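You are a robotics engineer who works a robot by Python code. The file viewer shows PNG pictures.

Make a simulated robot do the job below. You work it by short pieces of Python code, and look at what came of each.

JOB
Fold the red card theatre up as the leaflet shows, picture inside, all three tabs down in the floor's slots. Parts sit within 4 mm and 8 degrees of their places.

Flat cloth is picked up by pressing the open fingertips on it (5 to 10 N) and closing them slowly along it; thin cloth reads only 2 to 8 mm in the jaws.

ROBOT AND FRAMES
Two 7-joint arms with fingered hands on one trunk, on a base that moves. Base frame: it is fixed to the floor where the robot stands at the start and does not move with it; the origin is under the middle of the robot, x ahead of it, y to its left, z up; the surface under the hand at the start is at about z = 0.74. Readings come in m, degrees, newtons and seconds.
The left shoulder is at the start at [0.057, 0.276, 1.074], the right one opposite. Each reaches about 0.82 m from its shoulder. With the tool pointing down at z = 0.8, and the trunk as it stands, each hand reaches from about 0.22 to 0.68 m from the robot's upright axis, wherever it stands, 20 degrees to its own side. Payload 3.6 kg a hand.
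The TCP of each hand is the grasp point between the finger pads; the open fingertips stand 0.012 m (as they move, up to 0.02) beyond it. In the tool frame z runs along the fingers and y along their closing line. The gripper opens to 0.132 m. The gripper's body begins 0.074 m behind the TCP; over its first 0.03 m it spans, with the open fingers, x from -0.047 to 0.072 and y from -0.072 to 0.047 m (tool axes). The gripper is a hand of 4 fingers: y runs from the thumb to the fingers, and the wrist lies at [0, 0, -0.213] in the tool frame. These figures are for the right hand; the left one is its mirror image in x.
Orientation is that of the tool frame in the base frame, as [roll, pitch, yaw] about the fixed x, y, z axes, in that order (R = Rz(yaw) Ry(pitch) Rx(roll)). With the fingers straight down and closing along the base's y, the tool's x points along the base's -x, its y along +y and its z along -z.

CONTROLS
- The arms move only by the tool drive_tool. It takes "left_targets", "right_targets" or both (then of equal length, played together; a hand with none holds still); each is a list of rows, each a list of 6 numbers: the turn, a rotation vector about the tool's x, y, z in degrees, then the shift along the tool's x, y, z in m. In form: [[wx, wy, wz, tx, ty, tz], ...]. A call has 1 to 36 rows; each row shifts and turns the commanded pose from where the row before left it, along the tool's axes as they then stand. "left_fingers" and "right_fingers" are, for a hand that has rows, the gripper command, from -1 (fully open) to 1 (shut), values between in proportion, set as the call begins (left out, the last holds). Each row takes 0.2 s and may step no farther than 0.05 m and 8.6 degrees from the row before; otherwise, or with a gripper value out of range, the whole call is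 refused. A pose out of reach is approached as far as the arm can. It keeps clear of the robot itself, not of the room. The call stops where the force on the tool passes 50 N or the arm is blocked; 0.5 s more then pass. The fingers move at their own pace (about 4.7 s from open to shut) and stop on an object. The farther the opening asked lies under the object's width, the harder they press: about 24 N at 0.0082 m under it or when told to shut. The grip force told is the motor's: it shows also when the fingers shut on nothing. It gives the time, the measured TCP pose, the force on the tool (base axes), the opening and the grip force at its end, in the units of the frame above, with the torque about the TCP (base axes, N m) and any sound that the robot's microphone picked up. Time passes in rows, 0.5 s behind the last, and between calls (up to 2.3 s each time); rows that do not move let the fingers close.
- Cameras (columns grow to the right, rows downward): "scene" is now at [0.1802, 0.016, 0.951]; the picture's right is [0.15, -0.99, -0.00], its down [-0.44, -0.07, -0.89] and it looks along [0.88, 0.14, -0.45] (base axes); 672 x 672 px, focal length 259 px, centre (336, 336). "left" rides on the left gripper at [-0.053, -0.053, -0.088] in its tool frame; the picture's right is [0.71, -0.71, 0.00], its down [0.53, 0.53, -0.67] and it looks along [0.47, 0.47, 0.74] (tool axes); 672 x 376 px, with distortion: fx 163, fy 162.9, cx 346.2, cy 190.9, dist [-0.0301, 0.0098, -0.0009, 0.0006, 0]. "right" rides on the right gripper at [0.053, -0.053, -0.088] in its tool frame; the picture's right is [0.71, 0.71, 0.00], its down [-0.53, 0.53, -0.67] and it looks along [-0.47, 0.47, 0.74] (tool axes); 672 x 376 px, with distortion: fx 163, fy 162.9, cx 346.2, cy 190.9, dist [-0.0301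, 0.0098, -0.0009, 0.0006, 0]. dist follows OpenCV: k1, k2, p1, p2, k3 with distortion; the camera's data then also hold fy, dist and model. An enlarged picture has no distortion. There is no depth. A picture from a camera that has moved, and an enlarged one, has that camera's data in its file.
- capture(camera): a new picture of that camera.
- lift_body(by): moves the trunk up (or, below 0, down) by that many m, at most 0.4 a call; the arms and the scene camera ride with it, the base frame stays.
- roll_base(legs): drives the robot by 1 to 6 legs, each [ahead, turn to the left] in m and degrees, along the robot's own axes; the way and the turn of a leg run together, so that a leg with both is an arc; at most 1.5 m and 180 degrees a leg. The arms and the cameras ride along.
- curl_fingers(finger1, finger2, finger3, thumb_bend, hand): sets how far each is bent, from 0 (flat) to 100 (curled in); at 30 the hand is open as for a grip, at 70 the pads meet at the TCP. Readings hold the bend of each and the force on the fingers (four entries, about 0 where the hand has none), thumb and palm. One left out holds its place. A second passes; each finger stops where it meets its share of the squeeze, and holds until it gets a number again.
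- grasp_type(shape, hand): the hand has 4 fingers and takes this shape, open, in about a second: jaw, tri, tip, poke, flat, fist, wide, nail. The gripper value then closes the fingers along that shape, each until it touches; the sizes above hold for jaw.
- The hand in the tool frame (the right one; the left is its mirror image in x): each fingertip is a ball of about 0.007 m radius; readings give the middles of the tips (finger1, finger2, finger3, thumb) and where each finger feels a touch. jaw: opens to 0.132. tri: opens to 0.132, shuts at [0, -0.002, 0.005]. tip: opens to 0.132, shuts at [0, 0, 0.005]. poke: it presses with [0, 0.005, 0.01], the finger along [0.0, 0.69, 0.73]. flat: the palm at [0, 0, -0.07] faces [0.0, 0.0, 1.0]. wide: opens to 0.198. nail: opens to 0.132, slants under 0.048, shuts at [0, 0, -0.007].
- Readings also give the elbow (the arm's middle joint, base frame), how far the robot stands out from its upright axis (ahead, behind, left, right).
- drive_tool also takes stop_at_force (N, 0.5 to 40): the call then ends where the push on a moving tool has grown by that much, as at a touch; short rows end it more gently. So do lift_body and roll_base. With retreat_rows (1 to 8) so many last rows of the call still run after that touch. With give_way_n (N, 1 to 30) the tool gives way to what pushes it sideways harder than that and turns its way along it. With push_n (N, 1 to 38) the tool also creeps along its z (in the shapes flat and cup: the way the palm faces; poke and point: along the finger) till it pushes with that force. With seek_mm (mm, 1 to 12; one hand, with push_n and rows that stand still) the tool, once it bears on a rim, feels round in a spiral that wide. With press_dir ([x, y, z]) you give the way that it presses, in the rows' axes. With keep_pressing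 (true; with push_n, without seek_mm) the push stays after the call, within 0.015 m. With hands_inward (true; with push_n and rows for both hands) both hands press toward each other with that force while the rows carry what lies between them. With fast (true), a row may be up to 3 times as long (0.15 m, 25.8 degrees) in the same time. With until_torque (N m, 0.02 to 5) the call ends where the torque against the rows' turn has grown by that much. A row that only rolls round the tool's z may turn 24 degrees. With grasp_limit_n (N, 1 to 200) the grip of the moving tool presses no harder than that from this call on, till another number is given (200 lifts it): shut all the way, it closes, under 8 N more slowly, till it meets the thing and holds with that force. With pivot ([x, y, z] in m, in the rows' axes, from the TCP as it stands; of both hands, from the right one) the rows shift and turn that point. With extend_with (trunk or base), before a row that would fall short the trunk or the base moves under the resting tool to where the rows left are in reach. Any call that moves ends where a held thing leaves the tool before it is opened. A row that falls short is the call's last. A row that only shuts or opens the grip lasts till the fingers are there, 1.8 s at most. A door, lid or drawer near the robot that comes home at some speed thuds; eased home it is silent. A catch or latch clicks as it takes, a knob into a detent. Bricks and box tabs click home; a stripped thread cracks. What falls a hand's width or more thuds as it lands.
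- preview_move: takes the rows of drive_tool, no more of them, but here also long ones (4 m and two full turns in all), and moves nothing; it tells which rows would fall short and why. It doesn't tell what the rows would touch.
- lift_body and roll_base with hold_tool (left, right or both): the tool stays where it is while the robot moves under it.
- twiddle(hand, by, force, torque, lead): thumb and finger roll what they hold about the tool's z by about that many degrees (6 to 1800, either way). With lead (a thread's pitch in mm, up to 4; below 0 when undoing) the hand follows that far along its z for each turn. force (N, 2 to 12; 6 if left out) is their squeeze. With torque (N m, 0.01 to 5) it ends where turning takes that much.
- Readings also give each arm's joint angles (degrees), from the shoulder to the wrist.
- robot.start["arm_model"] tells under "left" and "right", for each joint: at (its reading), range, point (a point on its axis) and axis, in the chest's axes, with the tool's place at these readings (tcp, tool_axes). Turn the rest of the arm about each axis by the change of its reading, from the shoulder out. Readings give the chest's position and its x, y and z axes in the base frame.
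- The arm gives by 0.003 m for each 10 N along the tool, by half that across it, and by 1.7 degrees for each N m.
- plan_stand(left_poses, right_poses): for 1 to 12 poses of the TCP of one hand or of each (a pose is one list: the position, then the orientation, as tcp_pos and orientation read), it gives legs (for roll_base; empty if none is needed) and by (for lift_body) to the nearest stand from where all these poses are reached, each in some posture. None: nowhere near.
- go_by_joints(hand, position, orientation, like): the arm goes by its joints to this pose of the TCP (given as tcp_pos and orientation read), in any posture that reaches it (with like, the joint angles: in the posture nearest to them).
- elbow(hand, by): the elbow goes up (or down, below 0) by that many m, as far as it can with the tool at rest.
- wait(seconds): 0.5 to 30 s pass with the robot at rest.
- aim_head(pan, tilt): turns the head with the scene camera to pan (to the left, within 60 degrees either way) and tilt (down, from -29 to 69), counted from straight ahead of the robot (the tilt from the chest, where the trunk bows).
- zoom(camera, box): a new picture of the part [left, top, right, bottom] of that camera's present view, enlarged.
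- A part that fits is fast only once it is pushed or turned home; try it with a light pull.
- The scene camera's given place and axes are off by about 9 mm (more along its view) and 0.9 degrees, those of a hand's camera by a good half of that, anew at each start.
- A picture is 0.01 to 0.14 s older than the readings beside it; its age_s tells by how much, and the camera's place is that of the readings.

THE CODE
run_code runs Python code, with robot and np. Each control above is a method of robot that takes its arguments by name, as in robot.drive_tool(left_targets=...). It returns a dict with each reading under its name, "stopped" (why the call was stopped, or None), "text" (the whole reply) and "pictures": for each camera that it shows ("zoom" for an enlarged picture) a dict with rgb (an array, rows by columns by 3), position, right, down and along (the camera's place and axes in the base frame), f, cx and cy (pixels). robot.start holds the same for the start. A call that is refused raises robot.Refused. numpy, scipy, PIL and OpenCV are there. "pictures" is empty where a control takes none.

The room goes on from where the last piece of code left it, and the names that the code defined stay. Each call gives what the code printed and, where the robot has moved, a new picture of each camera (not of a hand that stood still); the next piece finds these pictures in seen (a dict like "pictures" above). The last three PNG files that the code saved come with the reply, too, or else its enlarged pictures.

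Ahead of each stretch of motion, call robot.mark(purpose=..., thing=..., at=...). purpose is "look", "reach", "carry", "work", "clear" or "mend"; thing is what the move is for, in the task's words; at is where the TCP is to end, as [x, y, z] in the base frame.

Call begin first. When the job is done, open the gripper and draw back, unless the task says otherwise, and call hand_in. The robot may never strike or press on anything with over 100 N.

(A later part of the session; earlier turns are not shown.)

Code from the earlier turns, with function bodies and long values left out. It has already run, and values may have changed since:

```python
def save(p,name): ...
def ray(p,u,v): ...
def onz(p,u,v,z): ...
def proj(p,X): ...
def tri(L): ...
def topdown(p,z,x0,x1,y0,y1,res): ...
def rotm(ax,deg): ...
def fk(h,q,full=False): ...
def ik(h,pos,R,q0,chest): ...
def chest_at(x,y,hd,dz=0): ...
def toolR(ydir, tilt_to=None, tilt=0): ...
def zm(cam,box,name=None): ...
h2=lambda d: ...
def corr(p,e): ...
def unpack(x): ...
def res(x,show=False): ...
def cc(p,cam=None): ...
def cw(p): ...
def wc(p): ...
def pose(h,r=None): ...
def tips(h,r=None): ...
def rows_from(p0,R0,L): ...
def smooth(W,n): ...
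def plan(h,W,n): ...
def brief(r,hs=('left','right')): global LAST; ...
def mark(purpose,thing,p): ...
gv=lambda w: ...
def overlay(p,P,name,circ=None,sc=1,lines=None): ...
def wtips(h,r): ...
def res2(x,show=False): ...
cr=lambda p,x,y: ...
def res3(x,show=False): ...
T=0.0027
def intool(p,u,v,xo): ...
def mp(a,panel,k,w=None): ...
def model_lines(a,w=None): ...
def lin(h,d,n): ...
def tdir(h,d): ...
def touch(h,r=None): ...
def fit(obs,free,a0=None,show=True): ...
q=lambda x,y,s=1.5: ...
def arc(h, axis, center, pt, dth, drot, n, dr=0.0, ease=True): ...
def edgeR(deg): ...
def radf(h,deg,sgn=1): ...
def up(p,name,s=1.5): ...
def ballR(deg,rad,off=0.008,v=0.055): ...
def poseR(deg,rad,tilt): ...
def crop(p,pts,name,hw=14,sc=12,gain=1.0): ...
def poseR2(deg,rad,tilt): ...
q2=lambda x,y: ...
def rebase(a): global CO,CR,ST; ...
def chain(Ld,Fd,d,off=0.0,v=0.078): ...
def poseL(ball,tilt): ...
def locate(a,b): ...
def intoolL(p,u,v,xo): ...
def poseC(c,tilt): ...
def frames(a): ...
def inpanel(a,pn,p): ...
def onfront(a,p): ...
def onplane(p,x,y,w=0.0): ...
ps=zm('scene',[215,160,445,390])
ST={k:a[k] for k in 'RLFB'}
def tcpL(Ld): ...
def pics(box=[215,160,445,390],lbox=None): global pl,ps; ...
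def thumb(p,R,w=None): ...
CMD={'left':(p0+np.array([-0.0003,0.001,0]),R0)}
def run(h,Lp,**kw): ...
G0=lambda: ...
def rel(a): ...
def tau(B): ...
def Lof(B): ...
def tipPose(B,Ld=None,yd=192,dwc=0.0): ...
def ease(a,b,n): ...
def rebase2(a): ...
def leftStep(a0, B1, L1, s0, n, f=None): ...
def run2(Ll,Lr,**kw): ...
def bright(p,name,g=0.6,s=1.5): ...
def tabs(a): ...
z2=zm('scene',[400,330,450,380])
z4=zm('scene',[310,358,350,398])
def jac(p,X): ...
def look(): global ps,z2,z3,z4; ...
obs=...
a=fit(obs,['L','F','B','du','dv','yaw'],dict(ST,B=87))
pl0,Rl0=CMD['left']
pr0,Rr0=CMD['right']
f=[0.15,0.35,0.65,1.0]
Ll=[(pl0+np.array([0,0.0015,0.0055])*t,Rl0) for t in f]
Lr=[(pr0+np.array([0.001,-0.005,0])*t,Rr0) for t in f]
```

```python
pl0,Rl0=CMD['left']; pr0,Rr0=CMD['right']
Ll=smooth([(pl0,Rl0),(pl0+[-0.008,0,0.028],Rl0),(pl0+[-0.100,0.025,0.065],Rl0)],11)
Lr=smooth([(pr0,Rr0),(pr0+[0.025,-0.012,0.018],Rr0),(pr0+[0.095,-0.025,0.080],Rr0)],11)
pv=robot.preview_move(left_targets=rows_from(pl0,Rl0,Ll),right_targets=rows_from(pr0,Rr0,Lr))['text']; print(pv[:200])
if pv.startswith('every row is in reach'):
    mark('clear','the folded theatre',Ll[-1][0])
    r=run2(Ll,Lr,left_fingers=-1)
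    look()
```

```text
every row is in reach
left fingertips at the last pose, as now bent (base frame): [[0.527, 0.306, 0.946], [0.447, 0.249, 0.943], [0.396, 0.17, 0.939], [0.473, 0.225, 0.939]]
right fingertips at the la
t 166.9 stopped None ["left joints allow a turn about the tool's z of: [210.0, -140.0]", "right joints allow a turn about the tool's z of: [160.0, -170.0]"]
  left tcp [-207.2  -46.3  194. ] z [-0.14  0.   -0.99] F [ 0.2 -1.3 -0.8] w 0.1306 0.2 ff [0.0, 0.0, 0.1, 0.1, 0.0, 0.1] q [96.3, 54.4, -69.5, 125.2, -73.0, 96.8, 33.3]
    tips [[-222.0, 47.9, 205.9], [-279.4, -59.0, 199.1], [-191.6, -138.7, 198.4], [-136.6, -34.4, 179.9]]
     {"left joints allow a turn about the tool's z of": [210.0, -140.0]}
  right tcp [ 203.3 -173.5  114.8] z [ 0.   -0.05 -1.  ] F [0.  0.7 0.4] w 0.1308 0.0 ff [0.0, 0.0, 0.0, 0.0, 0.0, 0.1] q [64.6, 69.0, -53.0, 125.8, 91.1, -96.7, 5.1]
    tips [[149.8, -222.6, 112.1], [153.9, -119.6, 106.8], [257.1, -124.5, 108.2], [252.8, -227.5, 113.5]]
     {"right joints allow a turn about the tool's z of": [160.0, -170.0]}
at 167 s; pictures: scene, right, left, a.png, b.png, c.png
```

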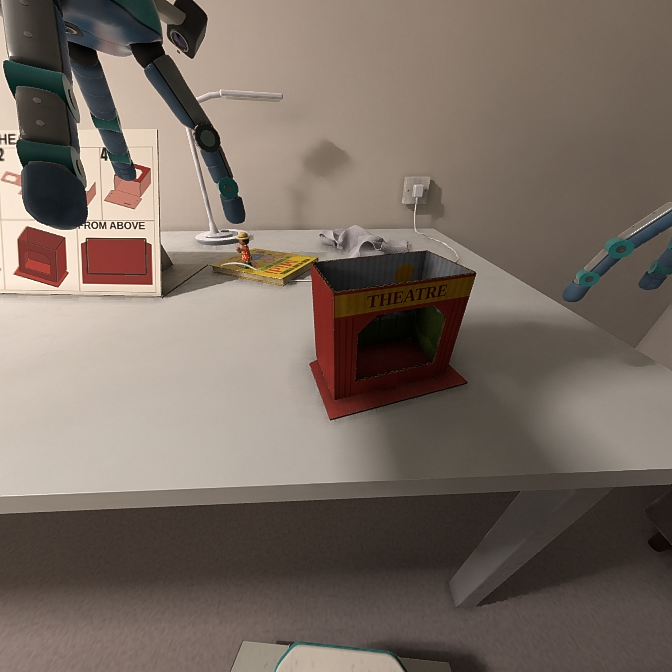

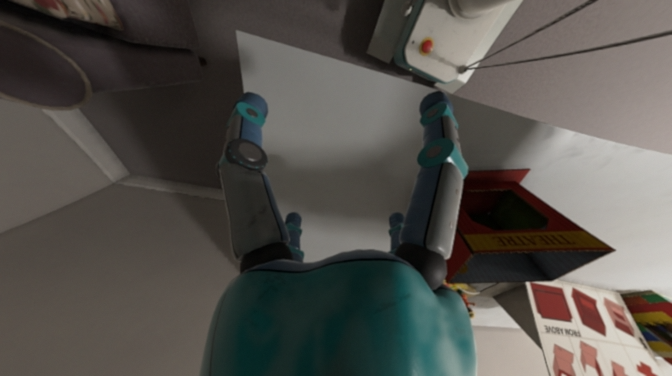

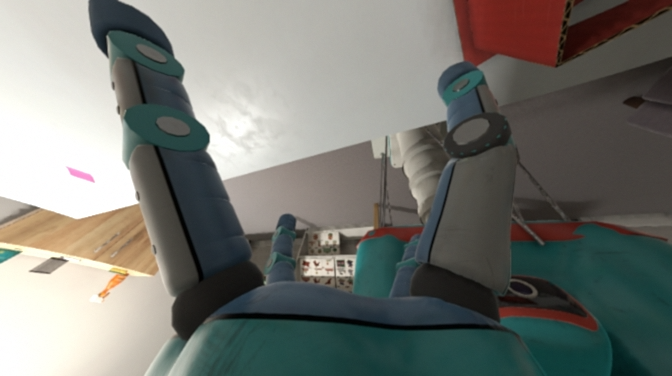

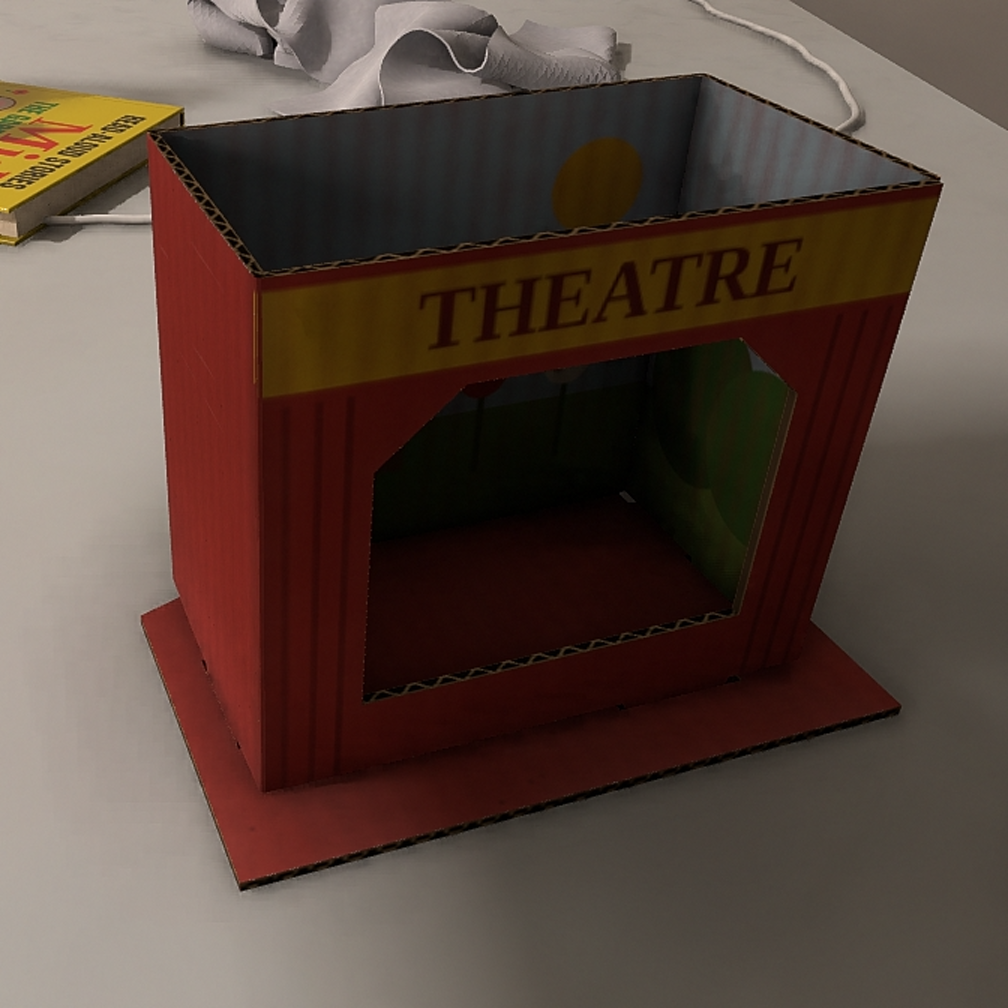

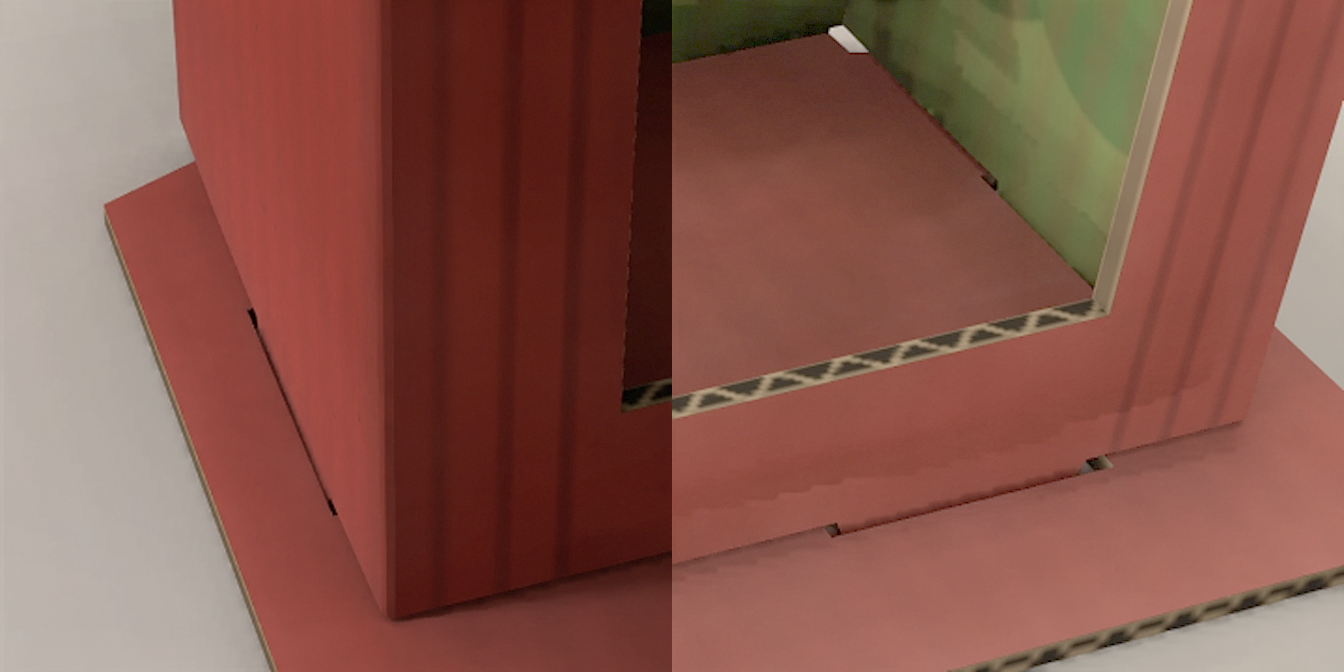

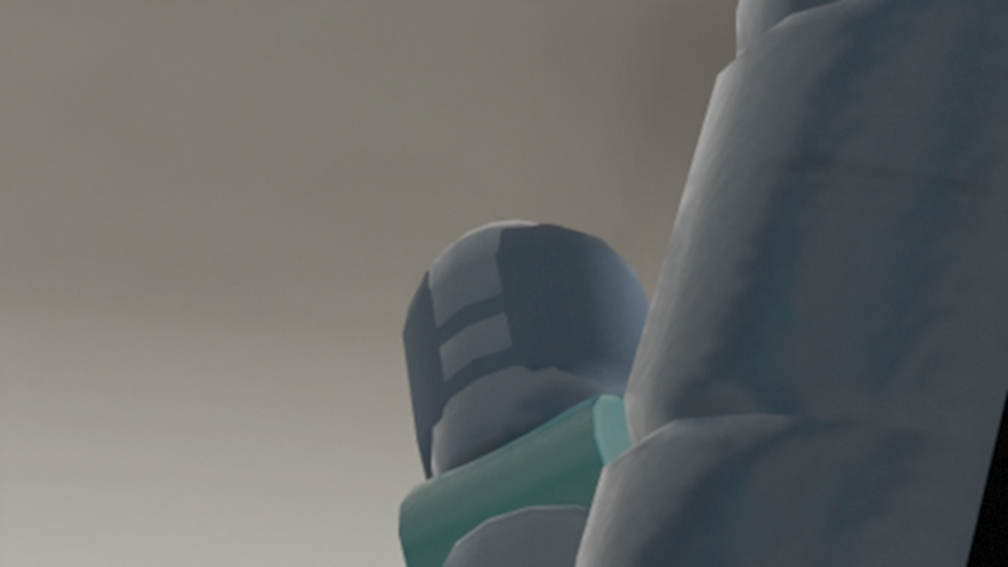

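```python
obs=[(ps,'F','Ftop',0,q(943,183)),(ps,'F','w6',0,q(362,702)),(ps,'F','w5',0,q(373,475)),(ps,'F','w4',0,q(466,385)),(ps,'F','w3',0,q(741,337)),(ps,'F','w2',0,q(799,393)),(ps,'F','w1',0,q(742,613)),
     (ps,'F','FcT',0,q(262,278)),(ps,'F','FcB',0,q(268,792)),(ps,'B','RcT',T,q(701,77)),(ps,'B','LcT',T,q(158,133)),(ps,'R','Rtop',T,q(932,178)),
     (ps,'G','flBL',T,q(141,617)),(ps,'G','flFL',T,q(239,884)),(ps,'G','flFR',T,q(901,707)),(ps,'G','sL1',T,q(202,661)),(ps,'G','sL4',T,q(238,748)),(ps,'G','sF3',T,q(740,681))]
a=fit(obs,['R','L','F','B','du','dv','yaw'],dict(ST,B=90)); tabs(a)
```

```text
{'R': 88.88, 'L': 89.78, 'F': 90.21, 'B': 89.52, 'du': -0.07, 'dv': -0.46, 'yaw': 0.17} res [0.8, 0.3, 0.5, 0.4, 1.1, -4.1, -0.0, 0.1, -1.9, 0.4, 1.0, -0.4, -0.7, 0.3, 0.0, 2.1, -1.1, 0.2, 3.3, 0.3, -4.1, 1.6, -0.2, -1.1, -0.1, -0.8, 0.9, 0.3, 0.3, 0.4, 0.0, -0.7, 0.3, 0.6, 0.0, -1.4]
ball on front [224.3 103.1  39.1]
[('tL2', [-70.5, -63.4, 0.0]), ('tL3', [-70.4, -38.6, -0.3])]
[('tR2', [71.0, -38.3, 0.1]), ('tR3', [71.5, -63.5, 0.4])]
[('tF2', [47.7, -81.4, 0.3]), ('tF3', [20.5, -81.4, -0.0]), ('Fbot', [69.8, -81.4, 3.7])]
at 167 s; pictures: none, as the robot has not moved
```

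Request:
hand_in()

```text
Handed in.
```

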